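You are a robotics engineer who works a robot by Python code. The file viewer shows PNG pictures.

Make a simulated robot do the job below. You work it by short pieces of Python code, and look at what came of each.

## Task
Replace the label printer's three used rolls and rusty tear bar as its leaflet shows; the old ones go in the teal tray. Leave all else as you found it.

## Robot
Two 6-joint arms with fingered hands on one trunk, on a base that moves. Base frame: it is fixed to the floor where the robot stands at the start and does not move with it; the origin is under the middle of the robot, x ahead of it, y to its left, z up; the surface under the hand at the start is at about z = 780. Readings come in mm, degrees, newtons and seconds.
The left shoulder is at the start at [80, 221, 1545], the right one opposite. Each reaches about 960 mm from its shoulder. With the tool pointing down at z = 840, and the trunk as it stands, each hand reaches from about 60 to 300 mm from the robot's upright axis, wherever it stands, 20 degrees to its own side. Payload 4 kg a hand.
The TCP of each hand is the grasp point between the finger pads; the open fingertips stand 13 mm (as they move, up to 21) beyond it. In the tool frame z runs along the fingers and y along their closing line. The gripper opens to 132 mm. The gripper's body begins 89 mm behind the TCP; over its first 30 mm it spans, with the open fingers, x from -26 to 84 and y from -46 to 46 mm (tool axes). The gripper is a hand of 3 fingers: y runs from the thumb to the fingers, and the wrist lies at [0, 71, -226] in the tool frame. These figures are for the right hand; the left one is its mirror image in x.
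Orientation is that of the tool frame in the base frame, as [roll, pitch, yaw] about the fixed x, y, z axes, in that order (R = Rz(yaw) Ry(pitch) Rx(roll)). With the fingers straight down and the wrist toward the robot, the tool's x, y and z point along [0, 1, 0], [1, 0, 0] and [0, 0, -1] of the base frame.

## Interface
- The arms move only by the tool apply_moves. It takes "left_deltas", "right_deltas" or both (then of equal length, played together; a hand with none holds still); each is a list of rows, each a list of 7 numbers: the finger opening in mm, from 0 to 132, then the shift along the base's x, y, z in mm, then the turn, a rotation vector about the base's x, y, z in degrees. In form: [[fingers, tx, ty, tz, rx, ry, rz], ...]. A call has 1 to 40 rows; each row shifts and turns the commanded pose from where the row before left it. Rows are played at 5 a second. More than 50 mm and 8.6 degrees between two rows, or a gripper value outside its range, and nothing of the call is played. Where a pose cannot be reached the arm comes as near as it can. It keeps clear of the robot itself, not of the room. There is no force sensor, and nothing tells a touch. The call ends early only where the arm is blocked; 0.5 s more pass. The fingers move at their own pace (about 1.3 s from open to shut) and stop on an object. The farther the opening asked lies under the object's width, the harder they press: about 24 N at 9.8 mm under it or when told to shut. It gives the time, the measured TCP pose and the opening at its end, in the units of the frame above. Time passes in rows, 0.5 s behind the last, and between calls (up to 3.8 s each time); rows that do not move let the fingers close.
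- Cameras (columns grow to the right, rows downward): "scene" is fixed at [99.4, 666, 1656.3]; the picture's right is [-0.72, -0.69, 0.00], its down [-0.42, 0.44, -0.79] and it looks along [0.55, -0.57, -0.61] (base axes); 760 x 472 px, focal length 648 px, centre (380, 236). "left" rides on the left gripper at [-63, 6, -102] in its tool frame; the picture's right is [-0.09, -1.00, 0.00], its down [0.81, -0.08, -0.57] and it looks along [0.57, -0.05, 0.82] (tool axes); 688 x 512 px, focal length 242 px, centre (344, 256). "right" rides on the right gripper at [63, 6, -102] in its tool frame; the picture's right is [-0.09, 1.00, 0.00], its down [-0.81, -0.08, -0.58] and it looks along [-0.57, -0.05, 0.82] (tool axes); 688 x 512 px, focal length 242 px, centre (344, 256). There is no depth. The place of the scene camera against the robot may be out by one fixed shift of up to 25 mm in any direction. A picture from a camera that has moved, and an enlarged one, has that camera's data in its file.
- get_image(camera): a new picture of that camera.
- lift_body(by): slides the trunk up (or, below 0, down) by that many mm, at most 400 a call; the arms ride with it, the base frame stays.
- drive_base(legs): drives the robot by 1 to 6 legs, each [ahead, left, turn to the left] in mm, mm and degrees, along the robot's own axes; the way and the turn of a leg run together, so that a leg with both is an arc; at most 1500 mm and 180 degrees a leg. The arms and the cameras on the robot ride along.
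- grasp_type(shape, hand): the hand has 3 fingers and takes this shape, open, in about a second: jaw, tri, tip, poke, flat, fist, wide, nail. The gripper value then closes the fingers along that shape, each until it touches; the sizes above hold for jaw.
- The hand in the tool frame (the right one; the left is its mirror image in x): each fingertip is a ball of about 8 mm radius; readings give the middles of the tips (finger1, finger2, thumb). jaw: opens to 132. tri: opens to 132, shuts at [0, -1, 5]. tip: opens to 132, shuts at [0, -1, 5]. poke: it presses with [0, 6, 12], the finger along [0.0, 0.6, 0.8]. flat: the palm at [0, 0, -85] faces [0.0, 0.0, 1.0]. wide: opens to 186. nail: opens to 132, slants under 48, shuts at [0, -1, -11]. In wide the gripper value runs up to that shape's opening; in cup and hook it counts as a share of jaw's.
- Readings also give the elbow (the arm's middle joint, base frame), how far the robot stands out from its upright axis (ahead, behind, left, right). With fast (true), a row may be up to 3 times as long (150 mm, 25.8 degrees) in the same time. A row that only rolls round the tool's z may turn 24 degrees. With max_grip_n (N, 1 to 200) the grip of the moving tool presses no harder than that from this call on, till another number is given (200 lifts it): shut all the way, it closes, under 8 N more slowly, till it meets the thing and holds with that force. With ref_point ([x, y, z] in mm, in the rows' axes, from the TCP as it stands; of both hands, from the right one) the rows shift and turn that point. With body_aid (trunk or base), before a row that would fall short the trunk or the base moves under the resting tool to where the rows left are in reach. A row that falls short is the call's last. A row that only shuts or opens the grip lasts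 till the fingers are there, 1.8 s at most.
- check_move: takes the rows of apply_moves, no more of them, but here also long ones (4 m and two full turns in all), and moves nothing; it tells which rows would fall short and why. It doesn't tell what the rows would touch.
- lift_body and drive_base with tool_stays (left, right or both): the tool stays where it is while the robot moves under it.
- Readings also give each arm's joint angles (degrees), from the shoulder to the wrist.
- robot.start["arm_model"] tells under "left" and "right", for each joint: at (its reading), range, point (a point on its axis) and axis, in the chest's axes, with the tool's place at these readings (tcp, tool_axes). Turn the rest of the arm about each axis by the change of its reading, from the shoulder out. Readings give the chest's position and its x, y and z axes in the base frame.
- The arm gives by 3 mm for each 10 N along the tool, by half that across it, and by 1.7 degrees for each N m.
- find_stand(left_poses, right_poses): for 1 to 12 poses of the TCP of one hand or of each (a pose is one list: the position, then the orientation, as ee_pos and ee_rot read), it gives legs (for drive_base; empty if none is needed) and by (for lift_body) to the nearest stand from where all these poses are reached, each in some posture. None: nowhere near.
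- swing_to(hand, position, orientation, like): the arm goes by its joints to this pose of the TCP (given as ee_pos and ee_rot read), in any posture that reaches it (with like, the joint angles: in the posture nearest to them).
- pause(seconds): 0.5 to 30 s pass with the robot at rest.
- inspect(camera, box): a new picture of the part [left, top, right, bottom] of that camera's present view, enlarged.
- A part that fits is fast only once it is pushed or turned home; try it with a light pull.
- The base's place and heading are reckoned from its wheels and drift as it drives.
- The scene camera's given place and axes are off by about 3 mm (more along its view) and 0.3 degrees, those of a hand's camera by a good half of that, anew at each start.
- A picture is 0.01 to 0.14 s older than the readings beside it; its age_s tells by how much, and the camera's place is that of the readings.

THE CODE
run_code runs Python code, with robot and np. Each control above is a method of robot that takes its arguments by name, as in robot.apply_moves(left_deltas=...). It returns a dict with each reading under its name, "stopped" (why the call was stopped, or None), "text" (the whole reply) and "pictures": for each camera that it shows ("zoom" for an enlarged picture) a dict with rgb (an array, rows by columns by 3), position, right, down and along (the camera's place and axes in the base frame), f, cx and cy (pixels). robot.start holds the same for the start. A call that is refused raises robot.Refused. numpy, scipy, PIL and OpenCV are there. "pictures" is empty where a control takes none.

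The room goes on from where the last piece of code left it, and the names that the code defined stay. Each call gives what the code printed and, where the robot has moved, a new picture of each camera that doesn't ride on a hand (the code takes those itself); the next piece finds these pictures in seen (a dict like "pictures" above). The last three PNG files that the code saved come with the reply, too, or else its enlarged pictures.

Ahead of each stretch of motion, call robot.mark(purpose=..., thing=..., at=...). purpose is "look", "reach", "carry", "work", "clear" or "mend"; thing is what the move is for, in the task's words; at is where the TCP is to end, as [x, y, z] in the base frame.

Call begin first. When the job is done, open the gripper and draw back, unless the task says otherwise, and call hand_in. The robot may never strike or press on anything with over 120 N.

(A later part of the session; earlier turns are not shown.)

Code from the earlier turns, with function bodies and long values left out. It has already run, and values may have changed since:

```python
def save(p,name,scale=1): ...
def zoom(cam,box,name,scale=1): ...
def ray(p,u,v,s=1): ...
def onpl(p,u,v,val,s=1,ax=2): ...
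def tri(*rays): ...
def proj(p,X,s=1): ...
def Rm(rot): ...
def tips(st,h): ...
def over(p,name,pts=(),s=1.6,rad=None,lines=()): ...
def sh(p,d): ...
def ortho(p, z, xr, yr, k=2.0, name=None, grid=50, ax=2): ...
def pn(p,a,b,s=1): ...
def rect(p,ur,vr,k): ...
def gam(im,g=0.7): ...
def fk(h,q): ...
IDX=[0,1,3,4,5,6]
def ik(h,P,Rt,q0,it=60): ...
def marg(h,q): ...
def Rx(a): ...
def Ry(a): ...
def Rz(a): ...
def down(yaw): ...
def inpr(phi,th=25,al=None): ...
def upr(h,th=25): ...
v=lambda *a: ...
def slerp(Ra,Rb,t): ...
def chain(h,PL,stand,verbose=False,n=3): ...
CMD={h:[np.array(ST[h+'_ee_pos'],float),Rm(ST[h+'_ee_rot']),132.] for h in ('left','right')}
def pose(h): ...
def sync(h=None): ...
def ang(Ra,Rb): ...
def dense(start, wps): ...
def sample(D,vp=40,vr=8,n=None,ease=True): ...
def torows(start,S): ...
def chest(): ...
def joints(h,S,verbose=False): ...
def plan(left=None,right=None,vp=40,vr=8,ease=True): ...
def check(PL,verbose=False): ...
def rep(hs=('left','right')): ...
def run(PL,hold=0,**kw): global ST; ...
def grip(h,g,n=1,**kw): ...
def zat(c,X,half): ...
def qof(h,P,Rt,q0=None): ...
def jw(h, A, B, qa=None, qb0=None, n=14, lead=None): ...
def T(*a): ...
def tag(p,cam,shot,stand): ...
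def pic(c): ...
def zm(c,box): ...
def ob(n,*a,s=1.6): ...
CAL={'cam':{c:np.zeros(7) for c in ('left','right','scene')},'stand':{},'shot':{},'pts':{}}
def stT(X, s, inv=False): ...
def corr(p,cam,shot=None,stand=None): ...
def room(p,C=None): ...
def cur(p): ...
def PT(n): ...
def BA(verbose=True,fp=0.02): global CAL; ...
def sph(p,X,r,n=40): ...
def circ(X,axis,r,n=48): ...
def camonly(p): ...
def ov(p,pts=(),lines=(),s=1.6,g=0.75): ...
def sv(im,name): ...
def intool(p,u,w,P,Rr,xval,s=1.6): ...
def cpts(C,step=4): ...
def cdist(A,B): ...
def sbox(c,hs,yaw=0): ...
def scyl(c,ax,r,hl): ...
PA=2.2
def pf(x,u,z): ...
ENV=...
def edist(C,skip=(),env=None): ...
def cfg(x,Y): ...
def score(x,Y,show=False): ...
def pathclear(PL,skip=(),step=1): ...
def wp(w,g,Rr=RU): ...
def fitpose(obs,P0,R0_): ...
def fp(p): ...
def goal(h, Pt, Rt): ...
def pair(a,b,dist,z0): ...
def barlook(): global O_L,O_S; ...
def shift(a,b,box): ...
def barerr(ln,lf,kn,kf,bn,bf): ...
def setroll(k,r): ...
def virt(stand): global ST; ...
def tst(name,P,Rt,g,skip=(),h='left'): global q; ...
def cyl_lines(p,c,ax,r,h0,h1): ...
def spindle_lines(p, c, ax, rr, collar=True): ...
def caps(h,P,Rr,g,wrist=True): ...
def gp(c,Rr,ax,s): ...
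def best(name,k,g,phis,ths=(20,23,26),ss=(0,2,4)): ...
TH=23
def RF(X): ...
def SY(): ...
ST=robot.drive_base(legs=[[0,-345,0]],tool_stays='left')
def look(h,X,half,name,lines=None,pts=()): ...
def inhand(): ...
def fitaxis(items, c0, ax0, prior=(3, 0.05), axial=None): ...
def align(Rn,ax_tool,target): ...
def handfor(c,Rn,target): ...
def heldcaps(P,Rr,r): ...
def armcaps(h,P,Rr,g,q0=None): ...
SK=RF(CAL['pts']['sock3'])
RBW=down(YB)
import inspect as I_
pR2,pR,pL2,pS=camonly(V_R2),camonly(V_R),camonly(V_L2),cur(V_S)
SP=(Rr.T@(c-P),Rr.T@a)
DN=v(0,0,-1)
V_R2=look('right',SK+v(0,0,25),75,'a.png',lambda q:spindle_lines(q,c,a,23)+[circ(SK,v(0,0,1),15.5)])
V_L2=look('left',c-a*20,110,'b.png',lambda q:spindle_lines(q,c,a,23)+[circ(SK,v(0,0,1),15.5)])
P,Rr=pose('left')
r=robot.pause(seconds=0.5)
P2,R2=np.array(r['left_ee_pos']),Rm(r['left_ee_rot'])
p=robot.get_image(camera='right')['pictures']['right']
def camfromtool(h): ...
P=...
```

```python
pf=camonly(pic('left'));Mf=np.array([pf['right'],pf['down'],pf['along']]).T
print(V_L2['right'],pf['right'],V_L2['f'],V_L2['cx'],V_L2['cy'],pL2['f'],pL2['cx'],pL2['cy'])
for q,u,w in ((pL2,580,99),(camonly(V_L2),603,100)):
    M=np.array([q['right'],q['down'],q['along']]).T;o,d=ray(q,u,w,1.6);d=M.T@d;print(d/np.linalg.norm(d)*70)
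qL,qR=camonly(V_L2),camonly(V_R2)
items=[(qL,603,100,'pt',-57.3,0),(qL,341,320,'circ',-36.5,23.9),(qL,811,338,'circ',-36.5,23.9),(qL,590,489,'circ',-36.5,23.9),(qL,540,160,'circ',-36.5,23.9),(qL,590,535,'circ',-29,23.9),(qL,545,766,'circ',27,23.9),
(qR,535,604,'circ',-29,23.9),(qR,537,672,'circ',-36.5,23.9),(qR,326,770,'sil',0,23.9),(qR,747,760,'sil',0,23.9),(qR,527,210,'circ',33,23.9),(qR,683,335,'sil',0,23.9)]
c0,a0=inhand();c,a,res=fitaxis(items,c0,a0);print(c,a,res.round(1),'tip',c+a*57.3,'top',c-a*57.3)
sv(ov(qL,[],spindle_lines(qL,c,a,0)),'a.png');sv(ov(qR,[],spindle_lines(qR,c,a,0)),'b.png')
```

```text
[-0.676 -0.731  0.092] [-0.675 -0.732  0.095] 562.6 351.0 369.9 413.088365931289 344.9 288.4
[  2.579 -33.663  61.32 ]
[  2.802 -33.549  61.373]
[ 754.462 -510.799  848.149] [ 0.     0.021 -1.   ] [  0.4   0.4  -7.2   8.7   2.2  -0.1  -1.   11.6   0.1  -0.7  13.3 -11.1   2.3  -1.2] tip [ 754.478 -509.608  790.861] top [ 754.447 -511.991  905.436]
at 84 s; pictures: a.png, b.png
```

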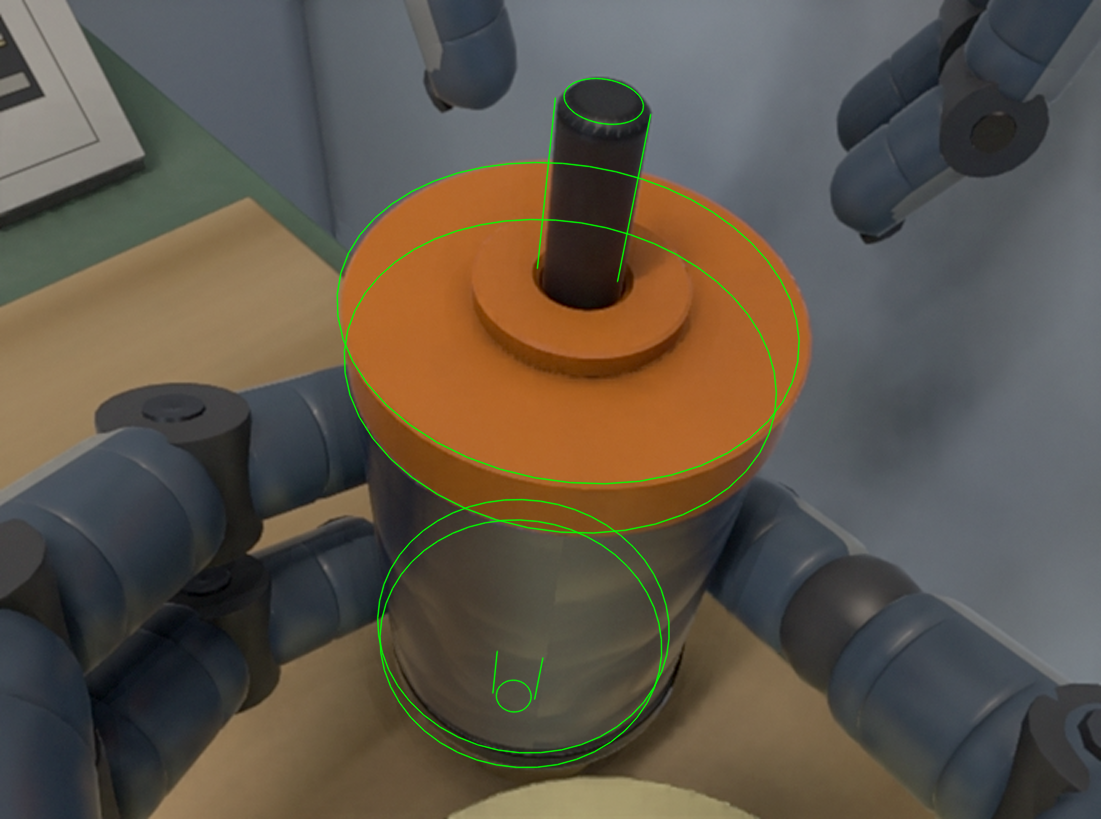

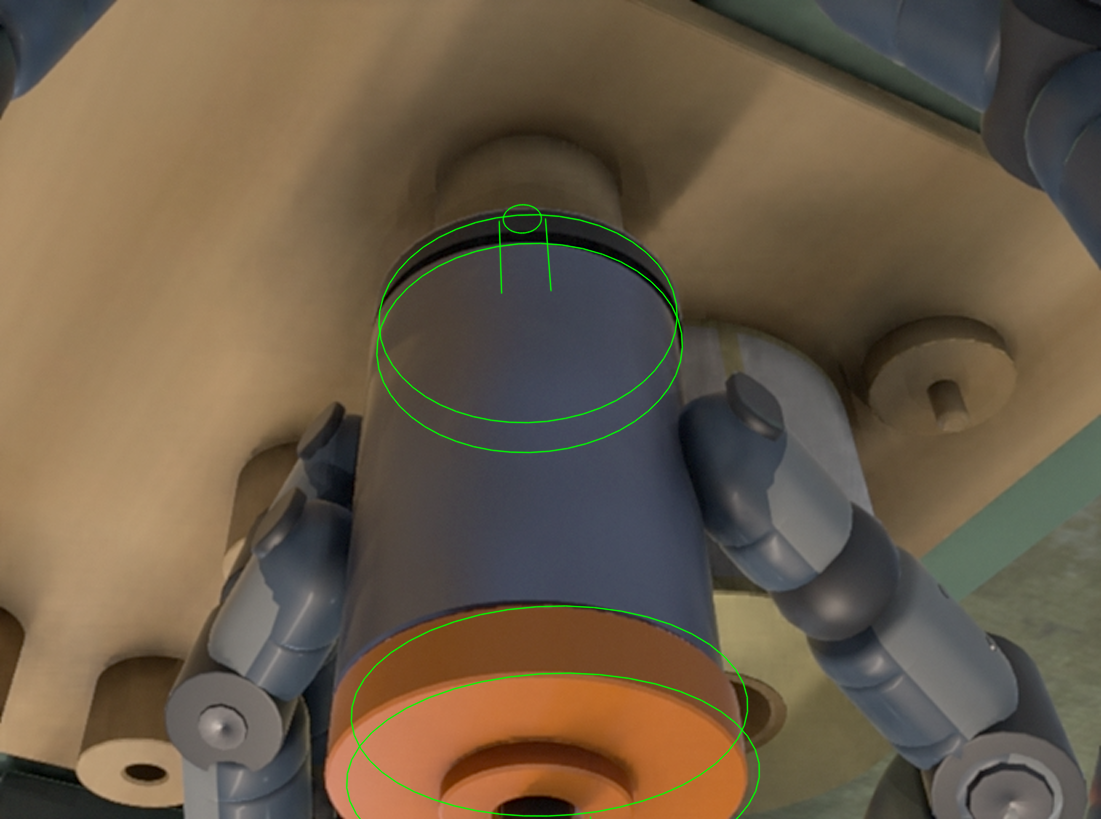

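```python
V_R=pic('right');qRf=camonly(V_R)
itR=[i for i in items if i[0] is qR]
c,a,res=fitaxis(itR,v(SK[0],SK[1],847.3),DN,prior=(1.5,0.02),axial=0.7);print(c,a,res.round(1),'tip',c+a*57.3,'collar',c-a*32.75)
sv(ov(qR,[],spindle_lines(qR,c,a,0)),'a.png')
P,Rr=pose('right');print(P,Rr.T@(qRf['position']-P), CMD['right'][0])
CC=c-a*32.75
PBg=CC+v(0,0,5.0)-RBW[:,1]*1.0
Pc,Rc_=goal('right',PBg,RBW)
mid=Pc+RBW[:,0]*45+v(0,0,8)
PL=plan(right=[(mid,Rc_,62,20),(Pc+v(0,0,8),Rc_,60,6),(Pc,Rc_,58)],vp=25);check(PL);pathclear(PL)
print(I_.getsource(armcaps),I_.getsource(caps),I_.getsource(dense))
```

```text
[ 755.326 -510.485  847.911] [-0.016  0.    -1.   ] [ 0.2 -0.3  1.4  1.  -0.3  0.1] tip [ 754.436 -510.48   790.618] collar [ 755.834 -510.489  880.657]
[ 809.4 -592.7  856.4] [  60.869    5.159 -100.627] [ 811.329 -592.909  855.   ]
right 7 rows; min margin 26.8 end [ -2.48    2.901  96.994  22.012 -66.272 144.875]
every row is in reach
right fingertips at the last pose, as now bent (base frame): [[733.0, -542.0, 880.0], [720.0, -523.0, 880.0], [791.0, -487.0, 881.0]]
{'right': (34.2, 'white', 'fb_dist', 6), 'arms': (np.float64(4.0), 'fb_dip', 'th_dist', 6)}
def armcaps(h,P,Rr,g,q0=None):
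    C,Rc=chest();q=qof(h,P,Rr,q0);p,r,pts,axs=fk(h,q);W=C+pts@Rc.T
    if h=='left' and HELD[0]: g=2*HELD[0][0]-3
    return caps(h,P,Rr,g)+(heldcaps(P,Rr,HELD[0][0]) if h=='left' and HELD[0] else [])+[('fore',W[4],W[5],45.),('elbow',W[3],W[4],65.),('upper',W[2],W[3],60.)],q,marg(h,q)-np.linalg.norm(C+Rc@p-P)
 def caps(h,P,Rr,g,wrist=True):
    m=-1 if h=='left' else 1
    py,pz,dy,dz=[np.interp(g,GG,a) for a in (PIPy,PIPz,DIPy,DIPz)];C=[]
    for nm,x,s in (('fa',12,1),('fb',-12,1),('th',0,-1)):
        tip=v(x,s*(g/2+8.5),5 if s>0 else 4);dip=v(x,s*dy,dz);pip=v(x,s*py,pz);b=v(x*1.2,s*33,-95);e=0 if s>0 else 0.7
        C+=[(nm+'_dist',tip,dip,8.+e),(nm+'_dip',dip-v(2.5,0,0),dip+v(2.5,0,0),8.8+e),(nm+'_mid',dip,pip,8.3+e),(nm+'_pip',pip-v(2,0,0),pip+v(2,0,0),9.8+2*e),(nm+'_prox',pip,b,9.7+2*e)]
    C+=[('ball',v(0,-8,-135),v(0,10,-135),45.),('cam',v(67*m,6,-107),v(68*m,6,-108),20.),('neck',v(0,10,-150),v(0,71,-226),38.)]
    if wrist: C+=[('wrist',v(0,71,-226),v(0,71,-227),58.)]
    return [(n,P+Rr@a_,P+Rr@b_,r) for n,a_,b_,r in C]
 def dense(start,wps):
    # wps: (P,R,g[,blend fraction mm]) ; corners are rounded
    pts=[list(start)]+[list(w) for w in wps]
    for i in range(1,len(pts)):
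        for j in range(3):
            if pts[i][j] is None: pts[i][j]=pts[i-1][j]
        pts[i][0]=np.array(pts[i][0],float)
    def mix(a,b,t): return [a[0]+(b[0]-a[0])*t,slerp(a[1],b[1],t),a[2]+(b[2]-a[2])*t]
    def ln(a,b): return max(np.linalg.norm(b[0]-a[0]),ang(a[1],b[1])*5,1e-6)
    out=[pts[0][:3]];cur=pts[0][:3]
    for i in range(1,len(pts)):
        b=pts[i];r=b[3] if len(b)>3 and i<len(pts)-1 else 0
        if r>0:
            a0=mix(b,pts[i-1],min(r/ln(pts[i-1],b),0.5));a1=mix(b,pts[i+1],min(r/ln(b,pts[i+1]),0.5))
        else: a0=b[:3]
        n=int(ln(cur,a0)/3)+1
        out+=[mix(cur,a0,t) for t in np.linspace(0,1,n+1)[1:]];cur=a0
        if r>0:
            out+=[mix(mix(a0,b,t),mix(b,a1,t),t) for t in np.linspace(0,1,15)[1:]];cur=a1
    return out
at 84 s; pictures: scene, a.png
```

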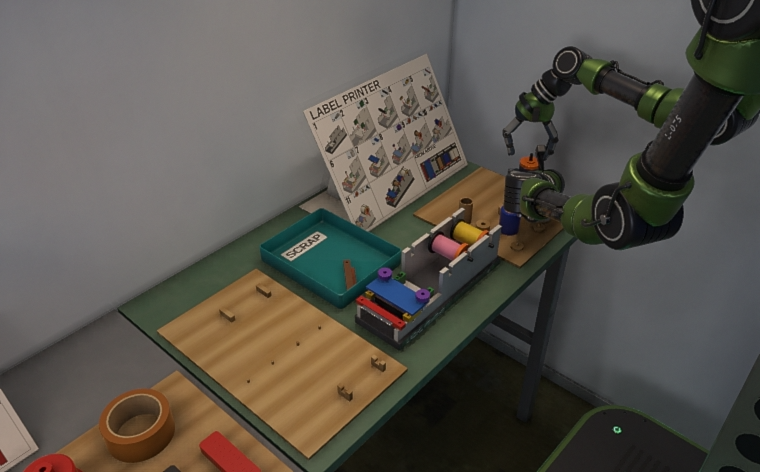

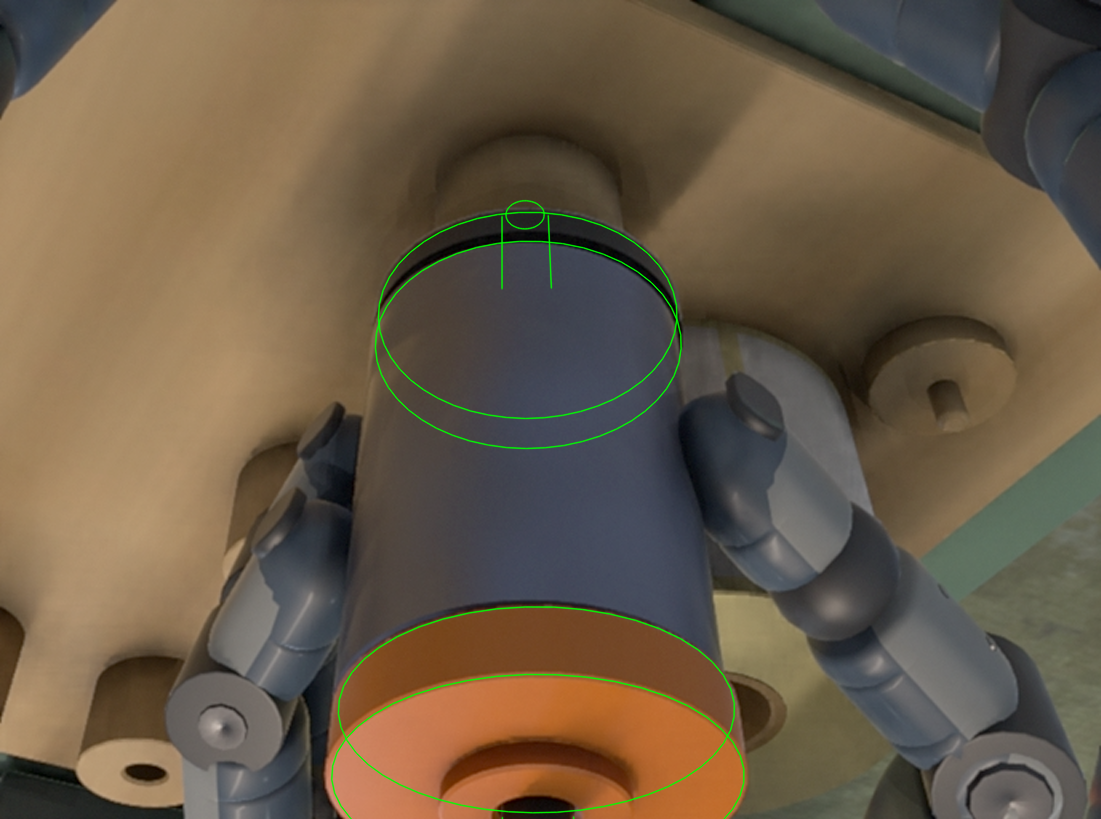

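```python
Pc=Pc+v(0,0,0.5)
PL=plan(right=[(mid,Rc_,62,20),(Pc+v(0,0,8),Rc_,60,6),(Pc,Rc_,58)],vp=22)
robot.mark(purpose='reach',thing='orange collar of the spindle',at=list(map(float,PBg)))
run(PL)
W_L=look('left',CC,130,'a.png')
W_R=look('right',CC,110,'b.png',lambda q:spindle_lines(q,c,a,0))
print(tips(ST,'right'))
```

```text
right [ 758.8 -510.2  884.6] [179.9   0.  -54.9] w 57.6 | meas-cmd [ 0.217 -0.076 -0.157] [-0.057  0.082  0.2  ] | q [ -2.5   2.3  98.1  22.  -66.6 145. ] tips [[12.1, 37.3, 5.1], [-11.9, 37.4, 4.5], [0.7, -38.3, 4.5]]
t 86.0 stopped None chest [225.1, -347.5, 1460.5]
[[ 735.233 -541.552  879.565]
 [ 721.352 -521.974  880.165]
 [ 790.531 -488.755  880.033]]
at 86 s; pictures: scene, a.png, b.png
```

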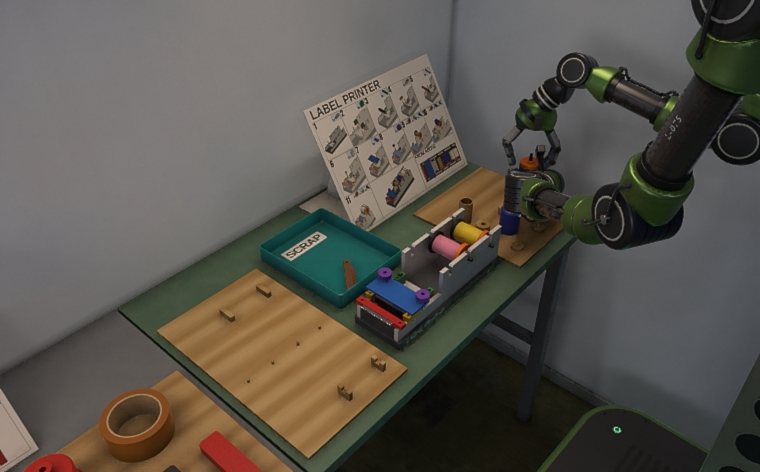

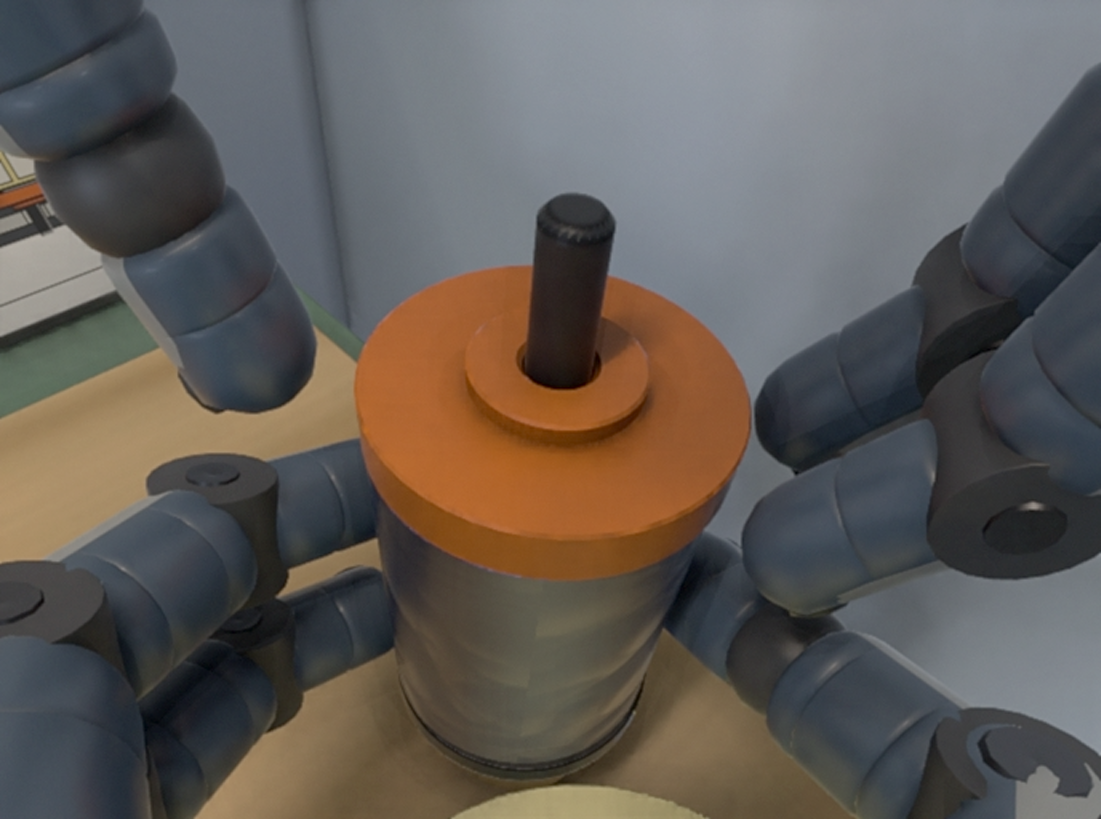

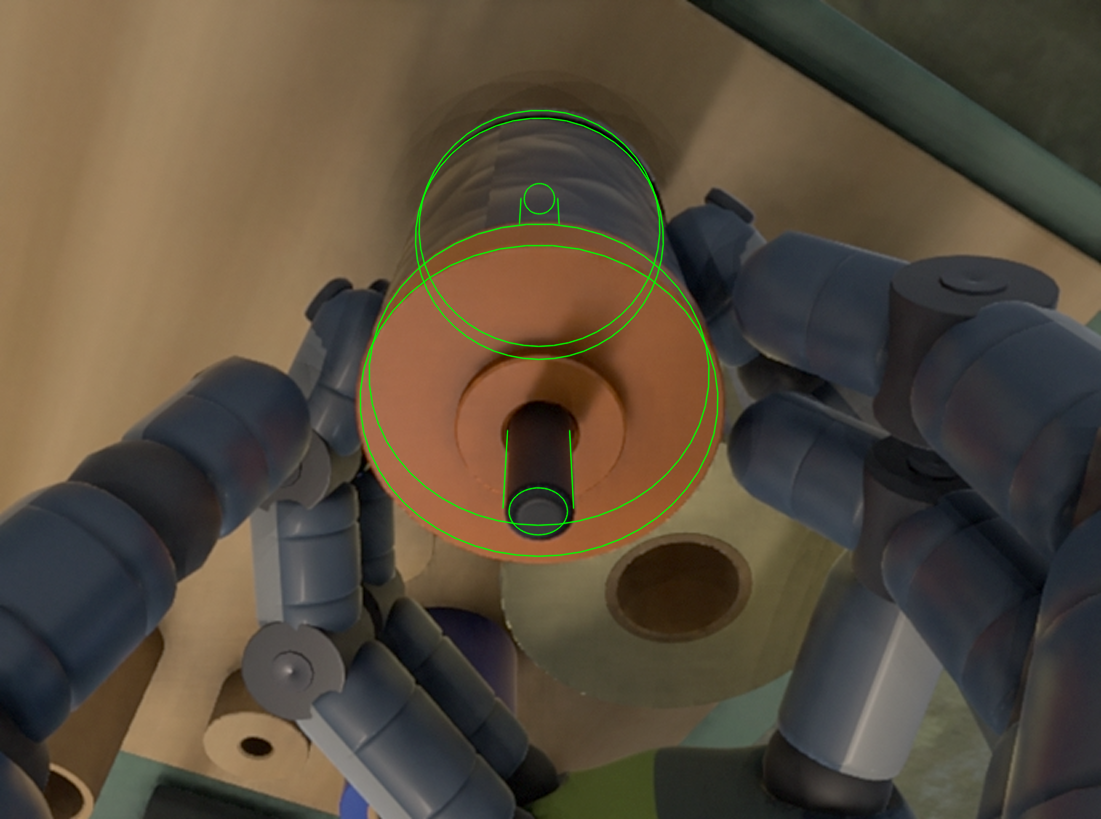

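```python
robot.mark(purpose='work',thing='orange collar of the spindle',at=list(map(float,PBg+v(0,0,14))))
grip('right',30,max_grip_n=200)
W_R=look('right',CC,110,'a.png',lambda q:spindle_lines(q,c,a,0))
Pc=CMD['right'][0].copy();Rc_=CMD['right'][1]
run({'right':[[Pc+v(0,0,z),Rc_,30] for z in (2,5,8,11,14)]})
W_L=look('left',CC,130,'b.png')
W_R2=look('right',CC,110,'c.png',lambda q:spindle_lines(q,c,a,0));print(ST['left_ee_pos'])
```

```text
right [ 758.7 -510.   884.7] [179.9   0.1 -54.9] w 42.2 | meas-cmd [ 0.117  0.124 -0.057] [0.025 0.139 0.2  ] | q [ -2.6   2.4  98.   21.8 -66.8 145.1] tips [[12.0, 28.8, 5.5], [-11.5, 29.4, 4.8], [0.3, -27.9, 2.8]]
t 87.7 stopped None chest [224.9, -347.6, 1460.5]
right [ 760.3 -509.6  899.5] [179.9   0.  -54.9] w 41.7 | meas-cmd [1.717 0.524 0.743] [-0.057  0.082  0.2  ] | q [ -2.5   2.6 100.3  21.6 -68.8 146. ] tips [[12.0, 28.8, 5.5], [-11.2, 28.2, 4.5], [0.3, -27.9, 2.8]]
t 89.1 stopped None chest [225.0, -347.5, 1460.5]
[753.2, -507.9, 847.7]
at 89 s; pictures: scene, a.png, b.png, c.png
```

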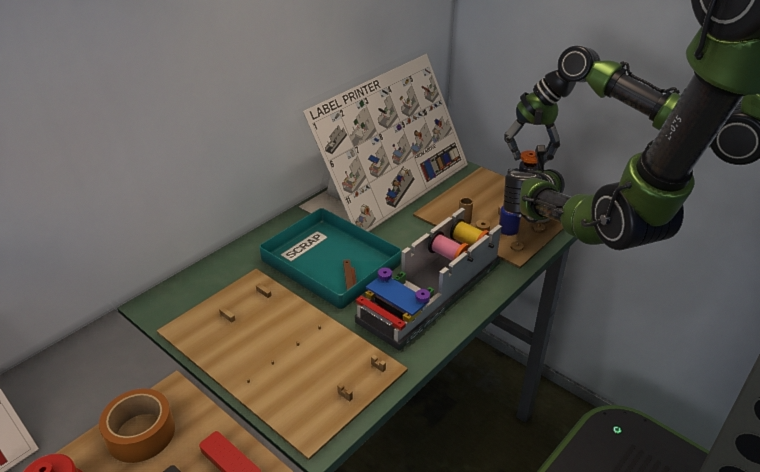

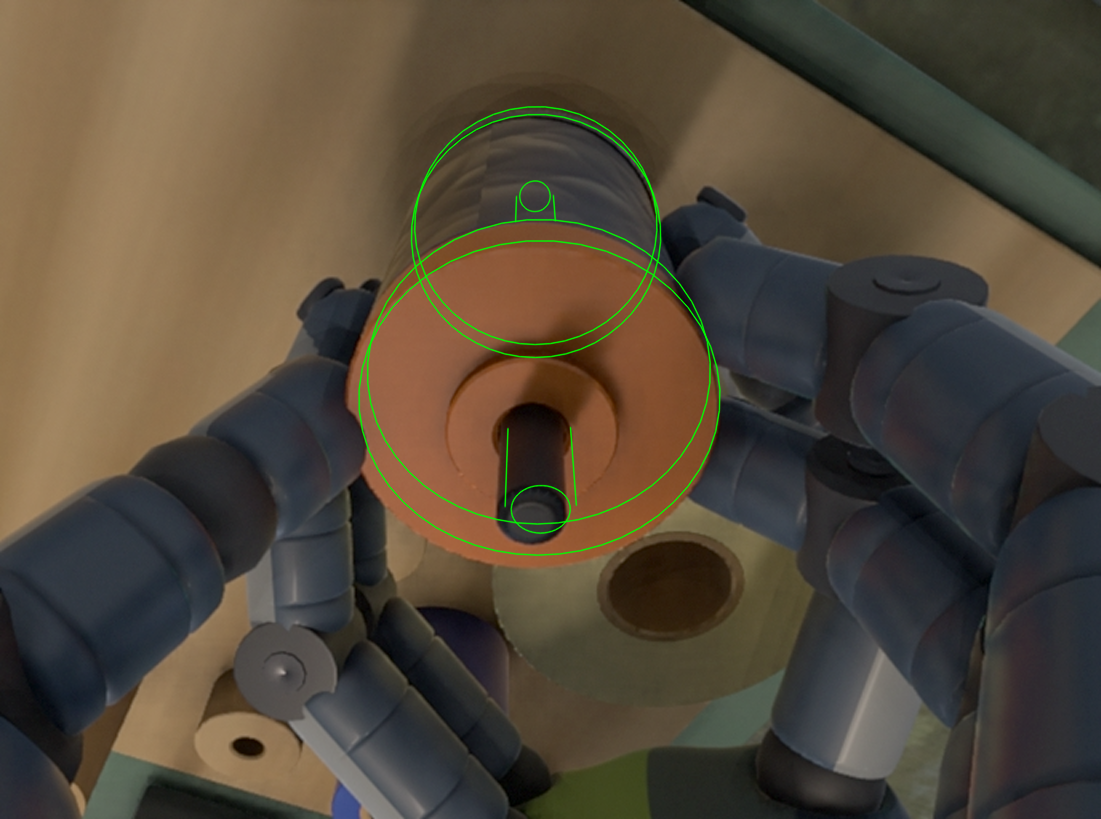

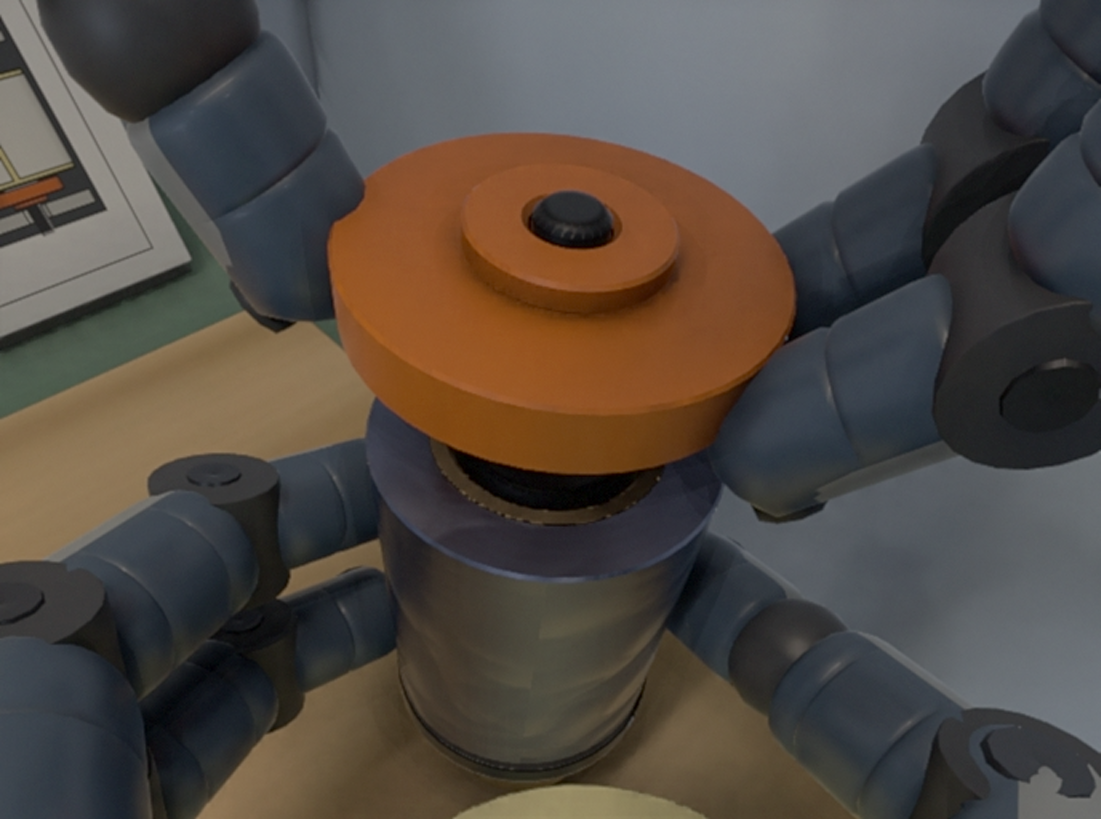

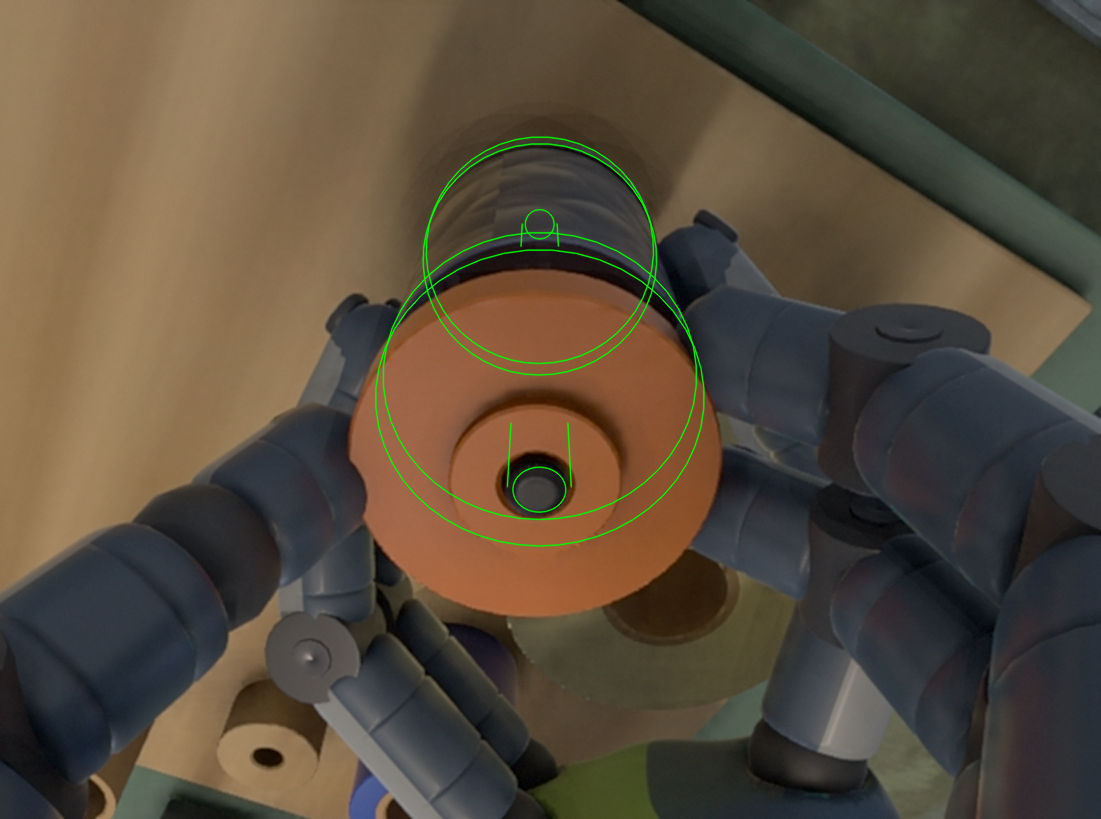

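```python
COL_HOME=Pc.copy();RB=Rc_.copy();A_SEAT=[CMD['left'][0].copy(),CMD['left'][1].copy()]
SPX=(c.copy(),a.copy())
print({k:x for k,x in ENV.items() if 'tray' in k or 'leaf' in k or 'bar' in k});print(list(ENV.keys()))
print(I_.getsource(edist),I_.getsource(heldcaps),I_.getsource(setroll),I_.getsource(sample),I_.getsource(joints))
p=zat('scene',v(920,-25,790),55);sv(ov(room(p),[v(900,-55,782),v(960,-55,782),v(960,10,782)]),'a.png');pT=p
print(SY(),PA,TH)
```

```text
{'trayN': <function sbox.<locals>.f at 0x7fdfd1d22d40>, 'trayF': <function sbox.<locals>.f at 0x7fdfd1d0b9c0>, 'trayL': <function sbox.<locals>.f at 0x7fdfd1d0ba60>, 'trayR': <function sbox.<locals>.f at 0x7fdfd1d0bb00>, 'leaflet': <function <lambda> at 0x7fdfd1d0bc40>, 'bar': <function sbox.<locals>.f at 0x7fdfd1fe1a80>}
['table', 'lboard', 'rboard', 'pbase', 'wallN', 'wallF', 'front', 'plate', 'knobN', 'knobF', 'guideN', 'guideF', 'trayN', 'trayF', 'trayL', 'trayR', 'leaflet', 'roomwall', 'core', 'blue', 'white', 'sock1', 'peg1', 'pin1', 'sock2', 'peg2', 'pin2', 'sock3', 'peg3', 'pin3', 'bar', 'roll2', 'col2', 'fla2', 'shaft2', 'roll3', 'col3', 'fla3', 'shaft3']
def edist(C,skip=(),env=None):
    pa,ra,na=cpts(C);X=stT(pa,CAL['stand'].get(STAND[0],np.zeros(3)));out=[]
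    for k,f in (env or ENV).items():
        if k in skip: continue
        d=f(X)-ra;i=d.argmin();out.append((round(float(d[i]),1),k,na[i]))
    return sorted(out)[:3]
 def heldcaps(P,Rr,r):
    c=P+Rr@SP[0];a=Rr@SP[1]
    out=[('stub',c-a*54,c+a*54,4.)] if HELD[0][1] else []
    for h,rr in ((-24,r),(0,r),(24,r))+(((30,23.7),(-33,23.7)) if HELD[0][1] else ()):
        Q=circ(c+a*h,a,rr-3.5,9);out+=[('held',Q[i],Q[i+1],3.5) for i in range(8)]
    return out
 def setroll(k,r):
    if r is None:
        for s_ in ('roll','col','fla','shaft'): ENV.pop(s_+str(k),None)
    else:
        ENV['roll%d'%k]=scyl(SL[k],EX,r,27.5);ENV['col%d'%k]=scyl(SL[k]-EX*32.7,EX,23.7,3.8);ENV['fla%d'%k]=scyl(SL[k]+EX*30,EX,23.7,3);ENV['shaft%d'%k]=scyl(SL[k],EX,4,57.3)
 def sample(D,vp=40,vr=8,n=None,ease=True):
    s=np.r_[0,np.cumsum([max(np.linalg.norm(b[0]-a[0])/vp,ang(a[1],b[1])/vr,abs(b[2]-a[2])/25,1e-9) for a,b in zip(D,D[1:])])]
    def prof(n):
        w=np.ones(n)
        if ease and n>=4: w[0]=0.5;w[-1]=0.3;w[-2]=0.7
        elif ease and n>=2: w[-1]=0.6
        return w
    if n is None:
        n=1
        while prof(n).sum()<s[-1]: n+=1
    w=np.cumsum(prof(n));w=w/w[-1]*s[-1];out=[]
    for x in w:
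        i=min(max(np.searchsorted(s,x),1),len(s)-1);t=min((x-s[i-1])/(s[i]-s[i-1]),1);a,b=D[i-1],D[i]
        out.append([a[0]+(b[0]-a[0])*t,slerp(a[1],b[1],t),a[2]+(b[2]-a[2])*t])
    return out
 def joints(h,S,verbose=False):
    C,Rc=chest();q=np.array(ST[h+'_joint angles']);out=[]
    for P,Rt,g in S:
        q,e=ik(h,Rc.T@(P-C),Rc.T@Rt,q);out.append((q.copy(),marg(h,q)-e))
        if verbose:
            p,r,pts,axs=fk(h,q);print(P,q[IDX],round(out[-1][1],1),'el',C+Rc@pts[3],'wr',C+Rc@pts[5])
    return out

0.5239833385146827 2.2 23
at 89 s; pictures: a.png
```

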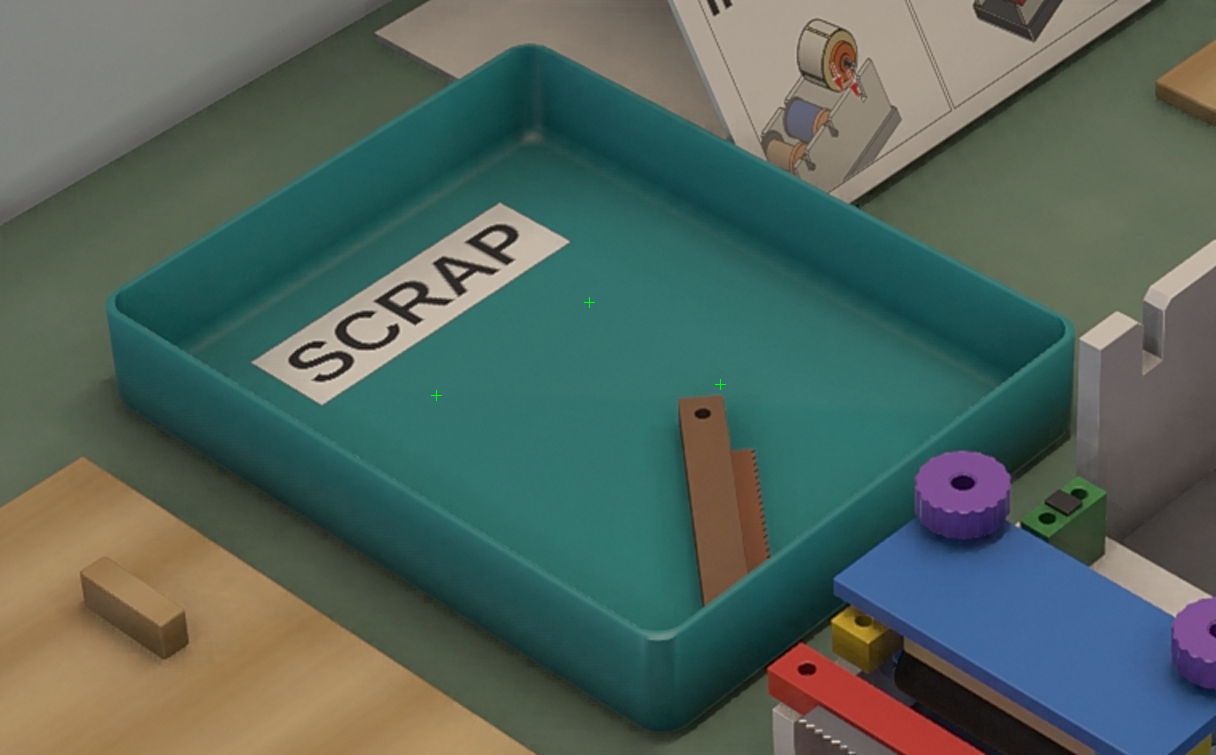

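```python
HELD=[(23,False)]
# roll in the left hand: use the camera-based spindle fit
P,Rr=pose('left');print(SP,Rr.T@(SPX[0]-P))
def traypose(X,r,th=23,al=0,phi=0):
    Rt=inpr(phi,th,al);return RF(v(X[0],X[1],782+r+1.0))-Rt@SP[0],Rt
for X in ((950,-57),(930,-57),(950,15),(900,25),(870,-68)):
  for th,al,phi in ((23,0,0),(23,20,0),(23,-15,0),(23,0,-15),(23,40,0)):
    Pt,Rt=traypose(X,23,th,al,phi);Cs,q,m=armcaps('left',Pt,Rt,30,np.array([0,0,0,70,0,-60,90.]))
    print(X,th,al,phi,q[IDX].round(0),round(m,1),edist(Cs,('table',))[:2])
```

```text
(array([-1.39 ,  1.818,  2.776]), array([0.917, 0.001, 0.398])) [-1.529 -0.327  2.967]
(950, -57) 23 0 0 [ -1.  43.  19. -53. -54. -51.] 17.1 [(5.1, 'trayR', 'fb_mid'), (24.7, 'leaflet', 'fa_pip')]
(950, -57) 23 20 0 [ -3.  55.  -4. -52. -60. -28.] -30.7 [(1.0, 'trayR', 'fb_mid'), (17.4, 'leaflet', 'fb_pip')]
(950, -57) 23 -15 0 [  2.  35.  34. -47. -46. 289.] -116.6 [(6.2, 'trayR', 'fa_dip'), (27.4, 'leaflet', 'fa_pip')]
(950, -57) 23 0 -15 [ -6.  44.  13. -68. -62. -41.] -3.6 [(-3.2, 'trayR', 'fb_mid'), (13.8, 'leaflet', 'fa_pip')]
(950, -57) 23 40 0 [ -4.  52.   5. -41. -78. -22.] -46.9 [(1.8, 'trayR', 'fb_mid'), (17.1, 'leaflet', 'fb_pip')]
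(930, -57) 23 0 0 [ -1.  33.  37. -49. -59. -59.] 35.0 [(6.2, 'trayR', 'fb_mid'), (29.2, 'leaflet', 'fa_mid')]
(930, -57) 23 20 0 [ -3.  39.  27. -48. -72. -41.] 13.8 [(2.0, 'trayR', 'fb_mid'), (25.2, 'leaflet', 'fa_pip')]
(930, -57) 23 -15 0 [  2.  29.  44. -44. -49. 284.] -112.1 [(7.2, 'trayR', 'fa_dip'), (32.1, 'leaflet', 'fa_mid')]
(930, -57) 23 0 -15 [ -6.  42.  15. -69. -63. -40.] 11.5 [(-2.2, 'trayR', 'fb_mid'), (21.2, 'leaflet', 'fa_mid')]
(930, -57) 23 40 0 [ -4.  48.  12. -41. -79. -23.] -16.8 [(2.8, 'trayR', 'fb_mid'), (17.3, 'leaflet', 'fb_pip')]
(950, 15) 23 0 0 [  7.  45.  14. -55. -47. -53.] 9.6 [(-0.5, 'trayL', 'th_dip'), (45.6, 'lboard', 'th_dip')]
(950, 15) 23 20 0 [  4.  54.  -1. -53. -58. -34.] -29.7 [(2.8, 'trayL', 'th_dip'), (49.3, 'trayF', 'held')]
(950, 15) 23 -15 0 [  9.  38.  27. -47. -39. 285.] -112.8 [(-0.2, 'trayL', 'th_dip'), (45.7, 'lboard', 'th_dip')]
(950, 15) 23 0 -15 [  1.  40.  22. -68. -57. -49.] 4.3 [(9.0, 'trayL', 'th_dip'), (50.8, 'trayN', 'cam')]
(950, 15) 23 40 0 [  2.  50.   9. -43. -75. -27.] -41.4 [(10.3, 'trayL', 'th_dip'), (41.8, 'trayF', 'fa_dip')]
(900, 25) 23 0 0 [  8.  27.  48. -46. -56. -70.] 46.0 [(-9.4, 'trayL', 'th_dist'), (23.8, 'knobF', 'cam')]
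(900, 25) 23 20 0 [  5.  34.  36. -48. -69. -49.] 33.8 [(-8.1, 'trayL', 'th_dip'), (29.0, 'knobF', 'cam')]
(900, 25) 23 -15 0 [ 11.  24.  52. -39. -45. 272.] -100.2 [(-8.9, 'trayL', 'th_dist'), (32.6, 'plate', 'cam')]
(900, 25) 23 0 -15 [  3.  28.  41. -65. -60. -56.] 38.8 [(-1.8, 'trayL', 'th_dist'), (18.7, 'knobF', 'cam')]
(900, 25) 23 40 0 [  4.  54.  -3. -47. -70. -21.] -21.0 [(-2.1, 'trayL', 'th_dip'), (44.9, 'trayN', 'cam')]
(870, -68) 23 0 0 [ -2.  19.  60. -45. -66. -65.] 49.0 [(-7.1, 'wallF', 'cam'), (-1.2, 'trayR', 'fb_mid')]
(870, -68) 23 20 0 [ -5.  25.  50. -46. -80. -47.] 35.3 [(-5.2, 'trayR', 'fb_dip'), (-0.4, 'wallF', 'cam')]
(870, -68) 23 -15 0 [  1.  16.  64. -41. -55. 279.] -106.9 [(-1.3, 'wallF', 'cam'), (1.0, 'trayR', 'fa_dip')]
(870, -68) 23 0 -15 [ -8.  22.  51. -62. -71. -55.] 44.0 [(-8.5, 'trayR', 'fb_mid'), (-7.7, 'wallF', 'cam')]
(870, -68) 23 40 0 [ -6.  36.  32. -41. -88. -27.] 26.6 [(-4.3, 'trayR', 'fb_dip'), (12.1, 'shaft2', 'cam')]
at 89 s; pictures: none, as the robot has not moved
```

```python
SP=(v(-1.5,0,2.9),SP[1])
for X,r,o in (((948,-50),23,[(23,0,10),(23,-5,12),(23,-8,8)]),((948,16),17.2,[(23,0,-15),(23,-8,-15),(23,-8,-22)]),((884,24),19,[(23,0,-20),(23,-10,-25),(23,0,-30)])):
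  for th,al,phi in o:
    HELD=[(r+3.5,False)]
    Pt,Rt=traypose(X,r,th,al,phi);Cs,q,m=armcaps('left',Pt,Rt,30,np.array([0,30,0,40,-50,-60,-50.]))
    print(X,th,al,phi,q[IDX].round(0),round(m,1),edist([c_ for c_ in Cs if c_[0]!='held'],('table',))[:2],edist([c_ for c_ in Cs if c_[0]!='held'],env={'t':ENV['table']}))
HELD=[(23,False)]
print(ST['left_joint angles'],robot.start['arm_model']['left'])
```

```text
(948, -50) 23 0 10 [  4.  39.  29. -38. -52. -64.] 26.6 [(11.4, 'trayR', 'fb_dip'), (37.4, 'leaflet', 'fb_pip')] [(10.6, 't', 'th_dist')]
(948, -50) 23 -5 12 [  5.  38.  30. -34. -49. -71.] 27.8 [(14.3, 'trayR', 'fb_dip'), (40.7, 'leaflet', 'fb_dip')] [(9.4, 't', 'th_dist')]
(948, -50) 23 -8 8 [  4.  37.  31. -38. -48. -72.] 29.4 [(13.5, 'trayR', 'fb_dip'), (37.1, 'leaflet', 'fa_pip')] [(11.7, 't', 'th_dist')]
(948, 16) 23 0 -15 [  1.  47.   6. -74. -54. -38.] -13.1 [(7.3, 'trayL', 'th_dip'), (44.6, 'trayN', 'cam')] [(-1.3, 't', 'fb_dist')]
(948, 16) 23 -8 -15 [  3.  36.  27. -70. -50. -53.] 15.2 [(7.0, 'trayL', 'th_dip'), (43.6, 'trayN', 'cam')] [(-1.3, 't', 'fb_dist')]
(948, 16) 23 -8 -22 [  1.  43.   9. -85. -53. -37.] -4.5 [(11.4, 'trayL', 'th_dip'), (39.7, 'trayN', 'cam')] [(-4.3, 't', 'fb_dist')]
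(884, 24) 23 0 -20 [  1.  26.  42. -71. -63. -53.] 39.6 [(1.1, 'trayL', 'th_dist'), (2.3, 'knobF', 'cam')] [(-2.3, 't', 'fb_dist')]
(884, 24) 23 -10 -25 [  1.  21.  47. -78. -55. -55.] 44.6 [(-3.8, 'knobF', 'cam'), (4.0, 'trayL', 'th_dist')] [(-4.4, 't', 'fb_dist')]
(884, 24) 23 0 -30 [ -3.  32.  25. -83. -68. -40.] 23.1 [(5.6, 'knobF', 'cam'), (5.7, 'trayL', 'th_dist')] [(-6.5, 't', 'fb_dist')]
[-27.9, 8.4, 0.0, 61.0, 82.1, -56.1, 2.5] {'at': [0.0, 38.95, 0.0, 37.09, 0.0, -115.94, 0.0], 'range': [[-107.0, 107.0], [-66.0, 124.0], [0.0, 0.0], [2.0, 147.0], [-164.0, 164.0], [-115.0, 115.0], [-172.0, 172.0]], 'point': [[74.1, 220.5, 104.1], [74.5, 220.5, 0.5], [145.5, 220.5, -86.8], [340.7, 220.6, -266.4], [438.0, 220.6, -329.2], [663.8, 220.6, -384.5], [619.1, 220.6, -438.4]], 'axis': [[-0.0036, -0.0002, 1.0], [0.0, -1.0, -0.0002], [0.0, 0.0, 0.0], [0.0, -1.0, -0.0002], [-0.9713, -0.0001, 0.2378], [0.0, -1.0, -0.0003], [0.6386, -0.0002, 0.7695]], 'slides': [False, False, False, False, False, False, False], 'tcp': [594.4, 220.6, -610.5], 'tool_axes': [[0.0, 1.0, 0.0002], [1.0, -0.0001, 0.0054], [0.0054, 0.0002, -1.0]]}
at 89 s; pictures: none, as the robot has not moved
```

```python
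def seq(h,wps,vp=40,vr=8,start=None,ease=True):
    return sample(dense(start or CMD[h],wps),vp,vr,ease=ease)
def pad(h,S,n0=0,n=None,start=None):
    s0=start or CMD[h];S=[[s0[0],s0[1],s0[2]]]*n0+list(S)
    if n: S=S+[S[-1]]*(n-len(S))
    return S
def both(SL_,SR_):
    n=max(len(SL_),len(SR_));return {'left':pad('left',SL_,0,n),'right':pad('right',SR_,0,n)}
PBW2=COL_HOME+RB[:,0]*100+v(0,0,28)
SB=seq('right',[(COL_HOME+v(0,0,46),RB,30,10),(COL_HOME+v(0,0,46)+RB[:,0]*50,RB,30,20),(PBW2,RB,30)],vp=25)
Pt,Rt=traypose((950,-57),23,23,-5,15)
P0,R0_=CMD['left'][0],CMD['left'][1]
up=P0+v(0,0,108)
S1=seq('left',[(P0+v(0,0,88),R0_,30)],vp=22,ease=True)
above=Pt+v(-12,0,75)
W=jw('left',(up+v(0,15,12),R0_,30),(above,Rt,30),n=10)
W=[(w[0]+v(0,0,45*np.sin(np.pi*min((i+1)/10,1))**1),w[1],w[2]) for i,w in enumerate(W)]
SA=seq('left',[(P0+v(0,0,10),R0_,30),(up,R0_,30,12),(up+v(0,15,12),R0_,30,8)]+[(w[0],w[1],w[2],10) for w in W]+[(Pt+v(0,0,4),Rt,30)],vp=40,vr=8)
PL=both(pad('left',SA,len(SB)-2),SB);print(len(SB),len(SA))
ENV['spindle']=scyl(stT(v(755,-510.7,848),CAL['stand'][2]),v(0,0,1),11,57)
check(PL);pathclear(PL,skip=('spindle','sock3'))
for s in PL['left']: print(s[0].round(0),end=' ')
```

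```text
7 27
left 32 rows; min margin 28.1 end [  5.738  38.463  30.193 -29.757 -48.848 -73.925]
right 32 rows; min margin 25.1 end [  8.089  12.715  89.378  27.235 -72.616 135.796]
every row is in reach
left fingertips at the last pose, as now bent (base frame): [[941.0, -90.0, 811.0], [964.0, -90.0, 820.0], [957.0, -36.0, 802.0]]
right fingertips at the last pose, as now bent (base frame): [[799.0, -619.0, 909.0], [786.0, -599.0, 909.0], [838.0, -577.0, 911.0]]
{'left': (7.3, 'table', 'held', 31), 'right': (44.1, 'roomwall', 'wrist', 6), 'arms': (np.float64(22.4), 'held', 'fa_dist', 0)}
[ 753. -510.  848.] [ 753. -510.  848.] [ 753. -510.  848.] [ 753. -510.  848.] [ 753. -510.  848.] [ 753. -510.  867.] [ 753. -510.  906.] [ 753. -510.  945.] [ 760. -491.  969.] [ 780. -479.  973.] [ 800. -466.  977.] [ 818. -452.  981.] [ 835. -439.  985.] [ 851. -424.  987.] [ 866. -410.  989.] [ 880. -394.  989.] [ 893. -378.  989.] [ 904. -360.  985.] [ 915. -342.  981.] [ 923. -322.  975.] [ 932. -301.  968.] [ 938. -278.  958.] [ 944. -254.  948.] [ 947. -227.  937.] [ 950. -199.  926.] [ 950. -169.  915.] [ 950. -138.  904.] [ 946. -104.  895.] [942. -70. 886.] [947. -62. 851.] [952. -62. 825.] [954. -62. 813.]
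at 89 s; pictures: scene
```

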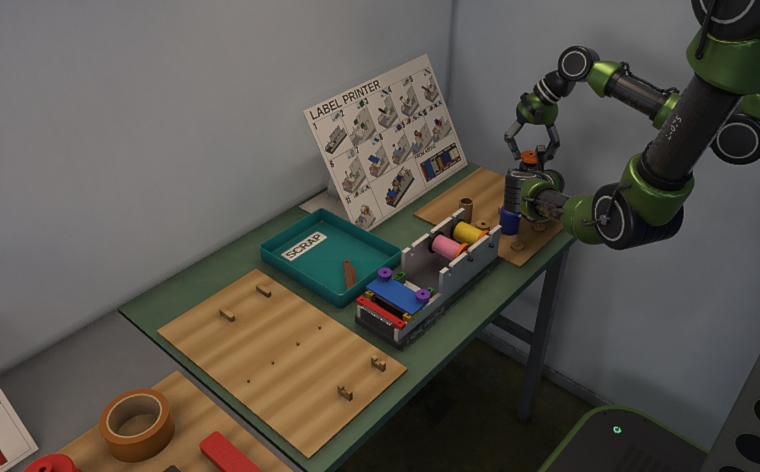

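```python
def via(h,A,B,pts,n=10):
    # orientations as in a joint-space move, positions along a smooth curve through pts
    from scipy.interpolate import CubicSpline
    W=jw(h,A,B,n=n);X=np.array([A[0]]+[np.array(p,float) for p in pts]+[B[0]]);s=np.r_[0,np.cumsum(np.linalg.norm(np.diff(X,axis=0),axis=1))];cs=CubicSpline(s/s[-1],X,bc_type='natural')
    return [(cs((i+1)/n),w[1],w[2],10) for i,w in enumerate(W)]
up=P0+v(0,0,100)
SA1=seq('left',[(up,R0_,30)],vp=20)
W=via('left',(up+v(3,12,14),R0_,30),(above,Rt,30),[(815,-380,975),(880,-210,950)])
SA2=seq('left',[(up+v(3,12,14),R0_,30,8)]+W+[(Pt+v(0,0,4),Rt,30)],vp=45,vr=8.4,start=[up,R0_,30])
PL=both(pad('left',SA1+SA2,len(SB)-2),SB);check(PL);pathclear(PL,skip=('spindle','sock3','table','trayR','white'))
PL=both(pad('left',SA1,len(SB)-2),SB);pathclear(PL,skip=('spindle','sock3'))
robot.mark(purpose='work',thing='collar and used ribbon roll off the spindle',at=list(map(float,up)))
run(PL)
X_R=look('right',v(755,-510.7,870),110,'a.png',lambda q:spindle_lines(q,SPX[0],SPX[1],0,False))
X_L=pic('left');sv(ov(X_L),'b.png')
```

```text
left 35 rows; min margin 28.1 end [  5.738  38.485  30.148 -29.77  -48.831 -73.907]
right 35 rows; min margin 25.1 end [  8.089  12.715  89.378  27.235 -72.616 135.796]
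every row is in reach
left fingertips at the last pose, as now bent (base frame): [[941.0, -90.0, 811.0], [964.0, -90.0, 820.0], [957.0, -36.0, 802.0]]
right fingertips at the last pose, as now bent (base frame): [[799.0, -619.0, 909.0], [786.0, -599.0, 909.0], [838.0, -577.0, 911.0]]
{'left': (20.2, 'wallN', 'wrist', 0), 'right': (44.1, 'roomwall', 'wrist', 6), 'arms': (np.float64(22.4), 'held', 'fa_dist', 0)}
{'left': (12.9, 'white', 'th_pip', 0), 'right': (44.1, 'roomwall', 'wrist', 6), 'arms': (np.float64(22.4), 'held', 'fa_dist', 0)}
left [ 755.2 -511.4  946.9] [-178.8   66.2  136.1] w 42.2 | meas-cmd [ 1.889 -1.229 -0.865] [ 0.127  0.185 -0.001] | q [-28.    3.4  84.6  70.8 -60.4  23.9] tips [[-12.1, 26.9, 5.1], [11.8, 28.5, 5.5], [-0.2, -27.4, 3.2]]
right [ 814.7 -592.5  915.9] [179.9   0.  -54.9] w 41.6 | meas-cmd [-1.097 -0.361  3.143] [-0.057  0.082  0.2  ] | q [  8.3  11.9  91.4  27.3 -73.7 136. ] tips [[12.0, 28.8, 5.5], [-11.2, 28.2, 4.5], [0.3, -27.9, 2.8]]
t 91.9 stopped None chest [225.4, -347.7, 1460.5]
at 92 s; pictures: scene, a.png, b.png
```

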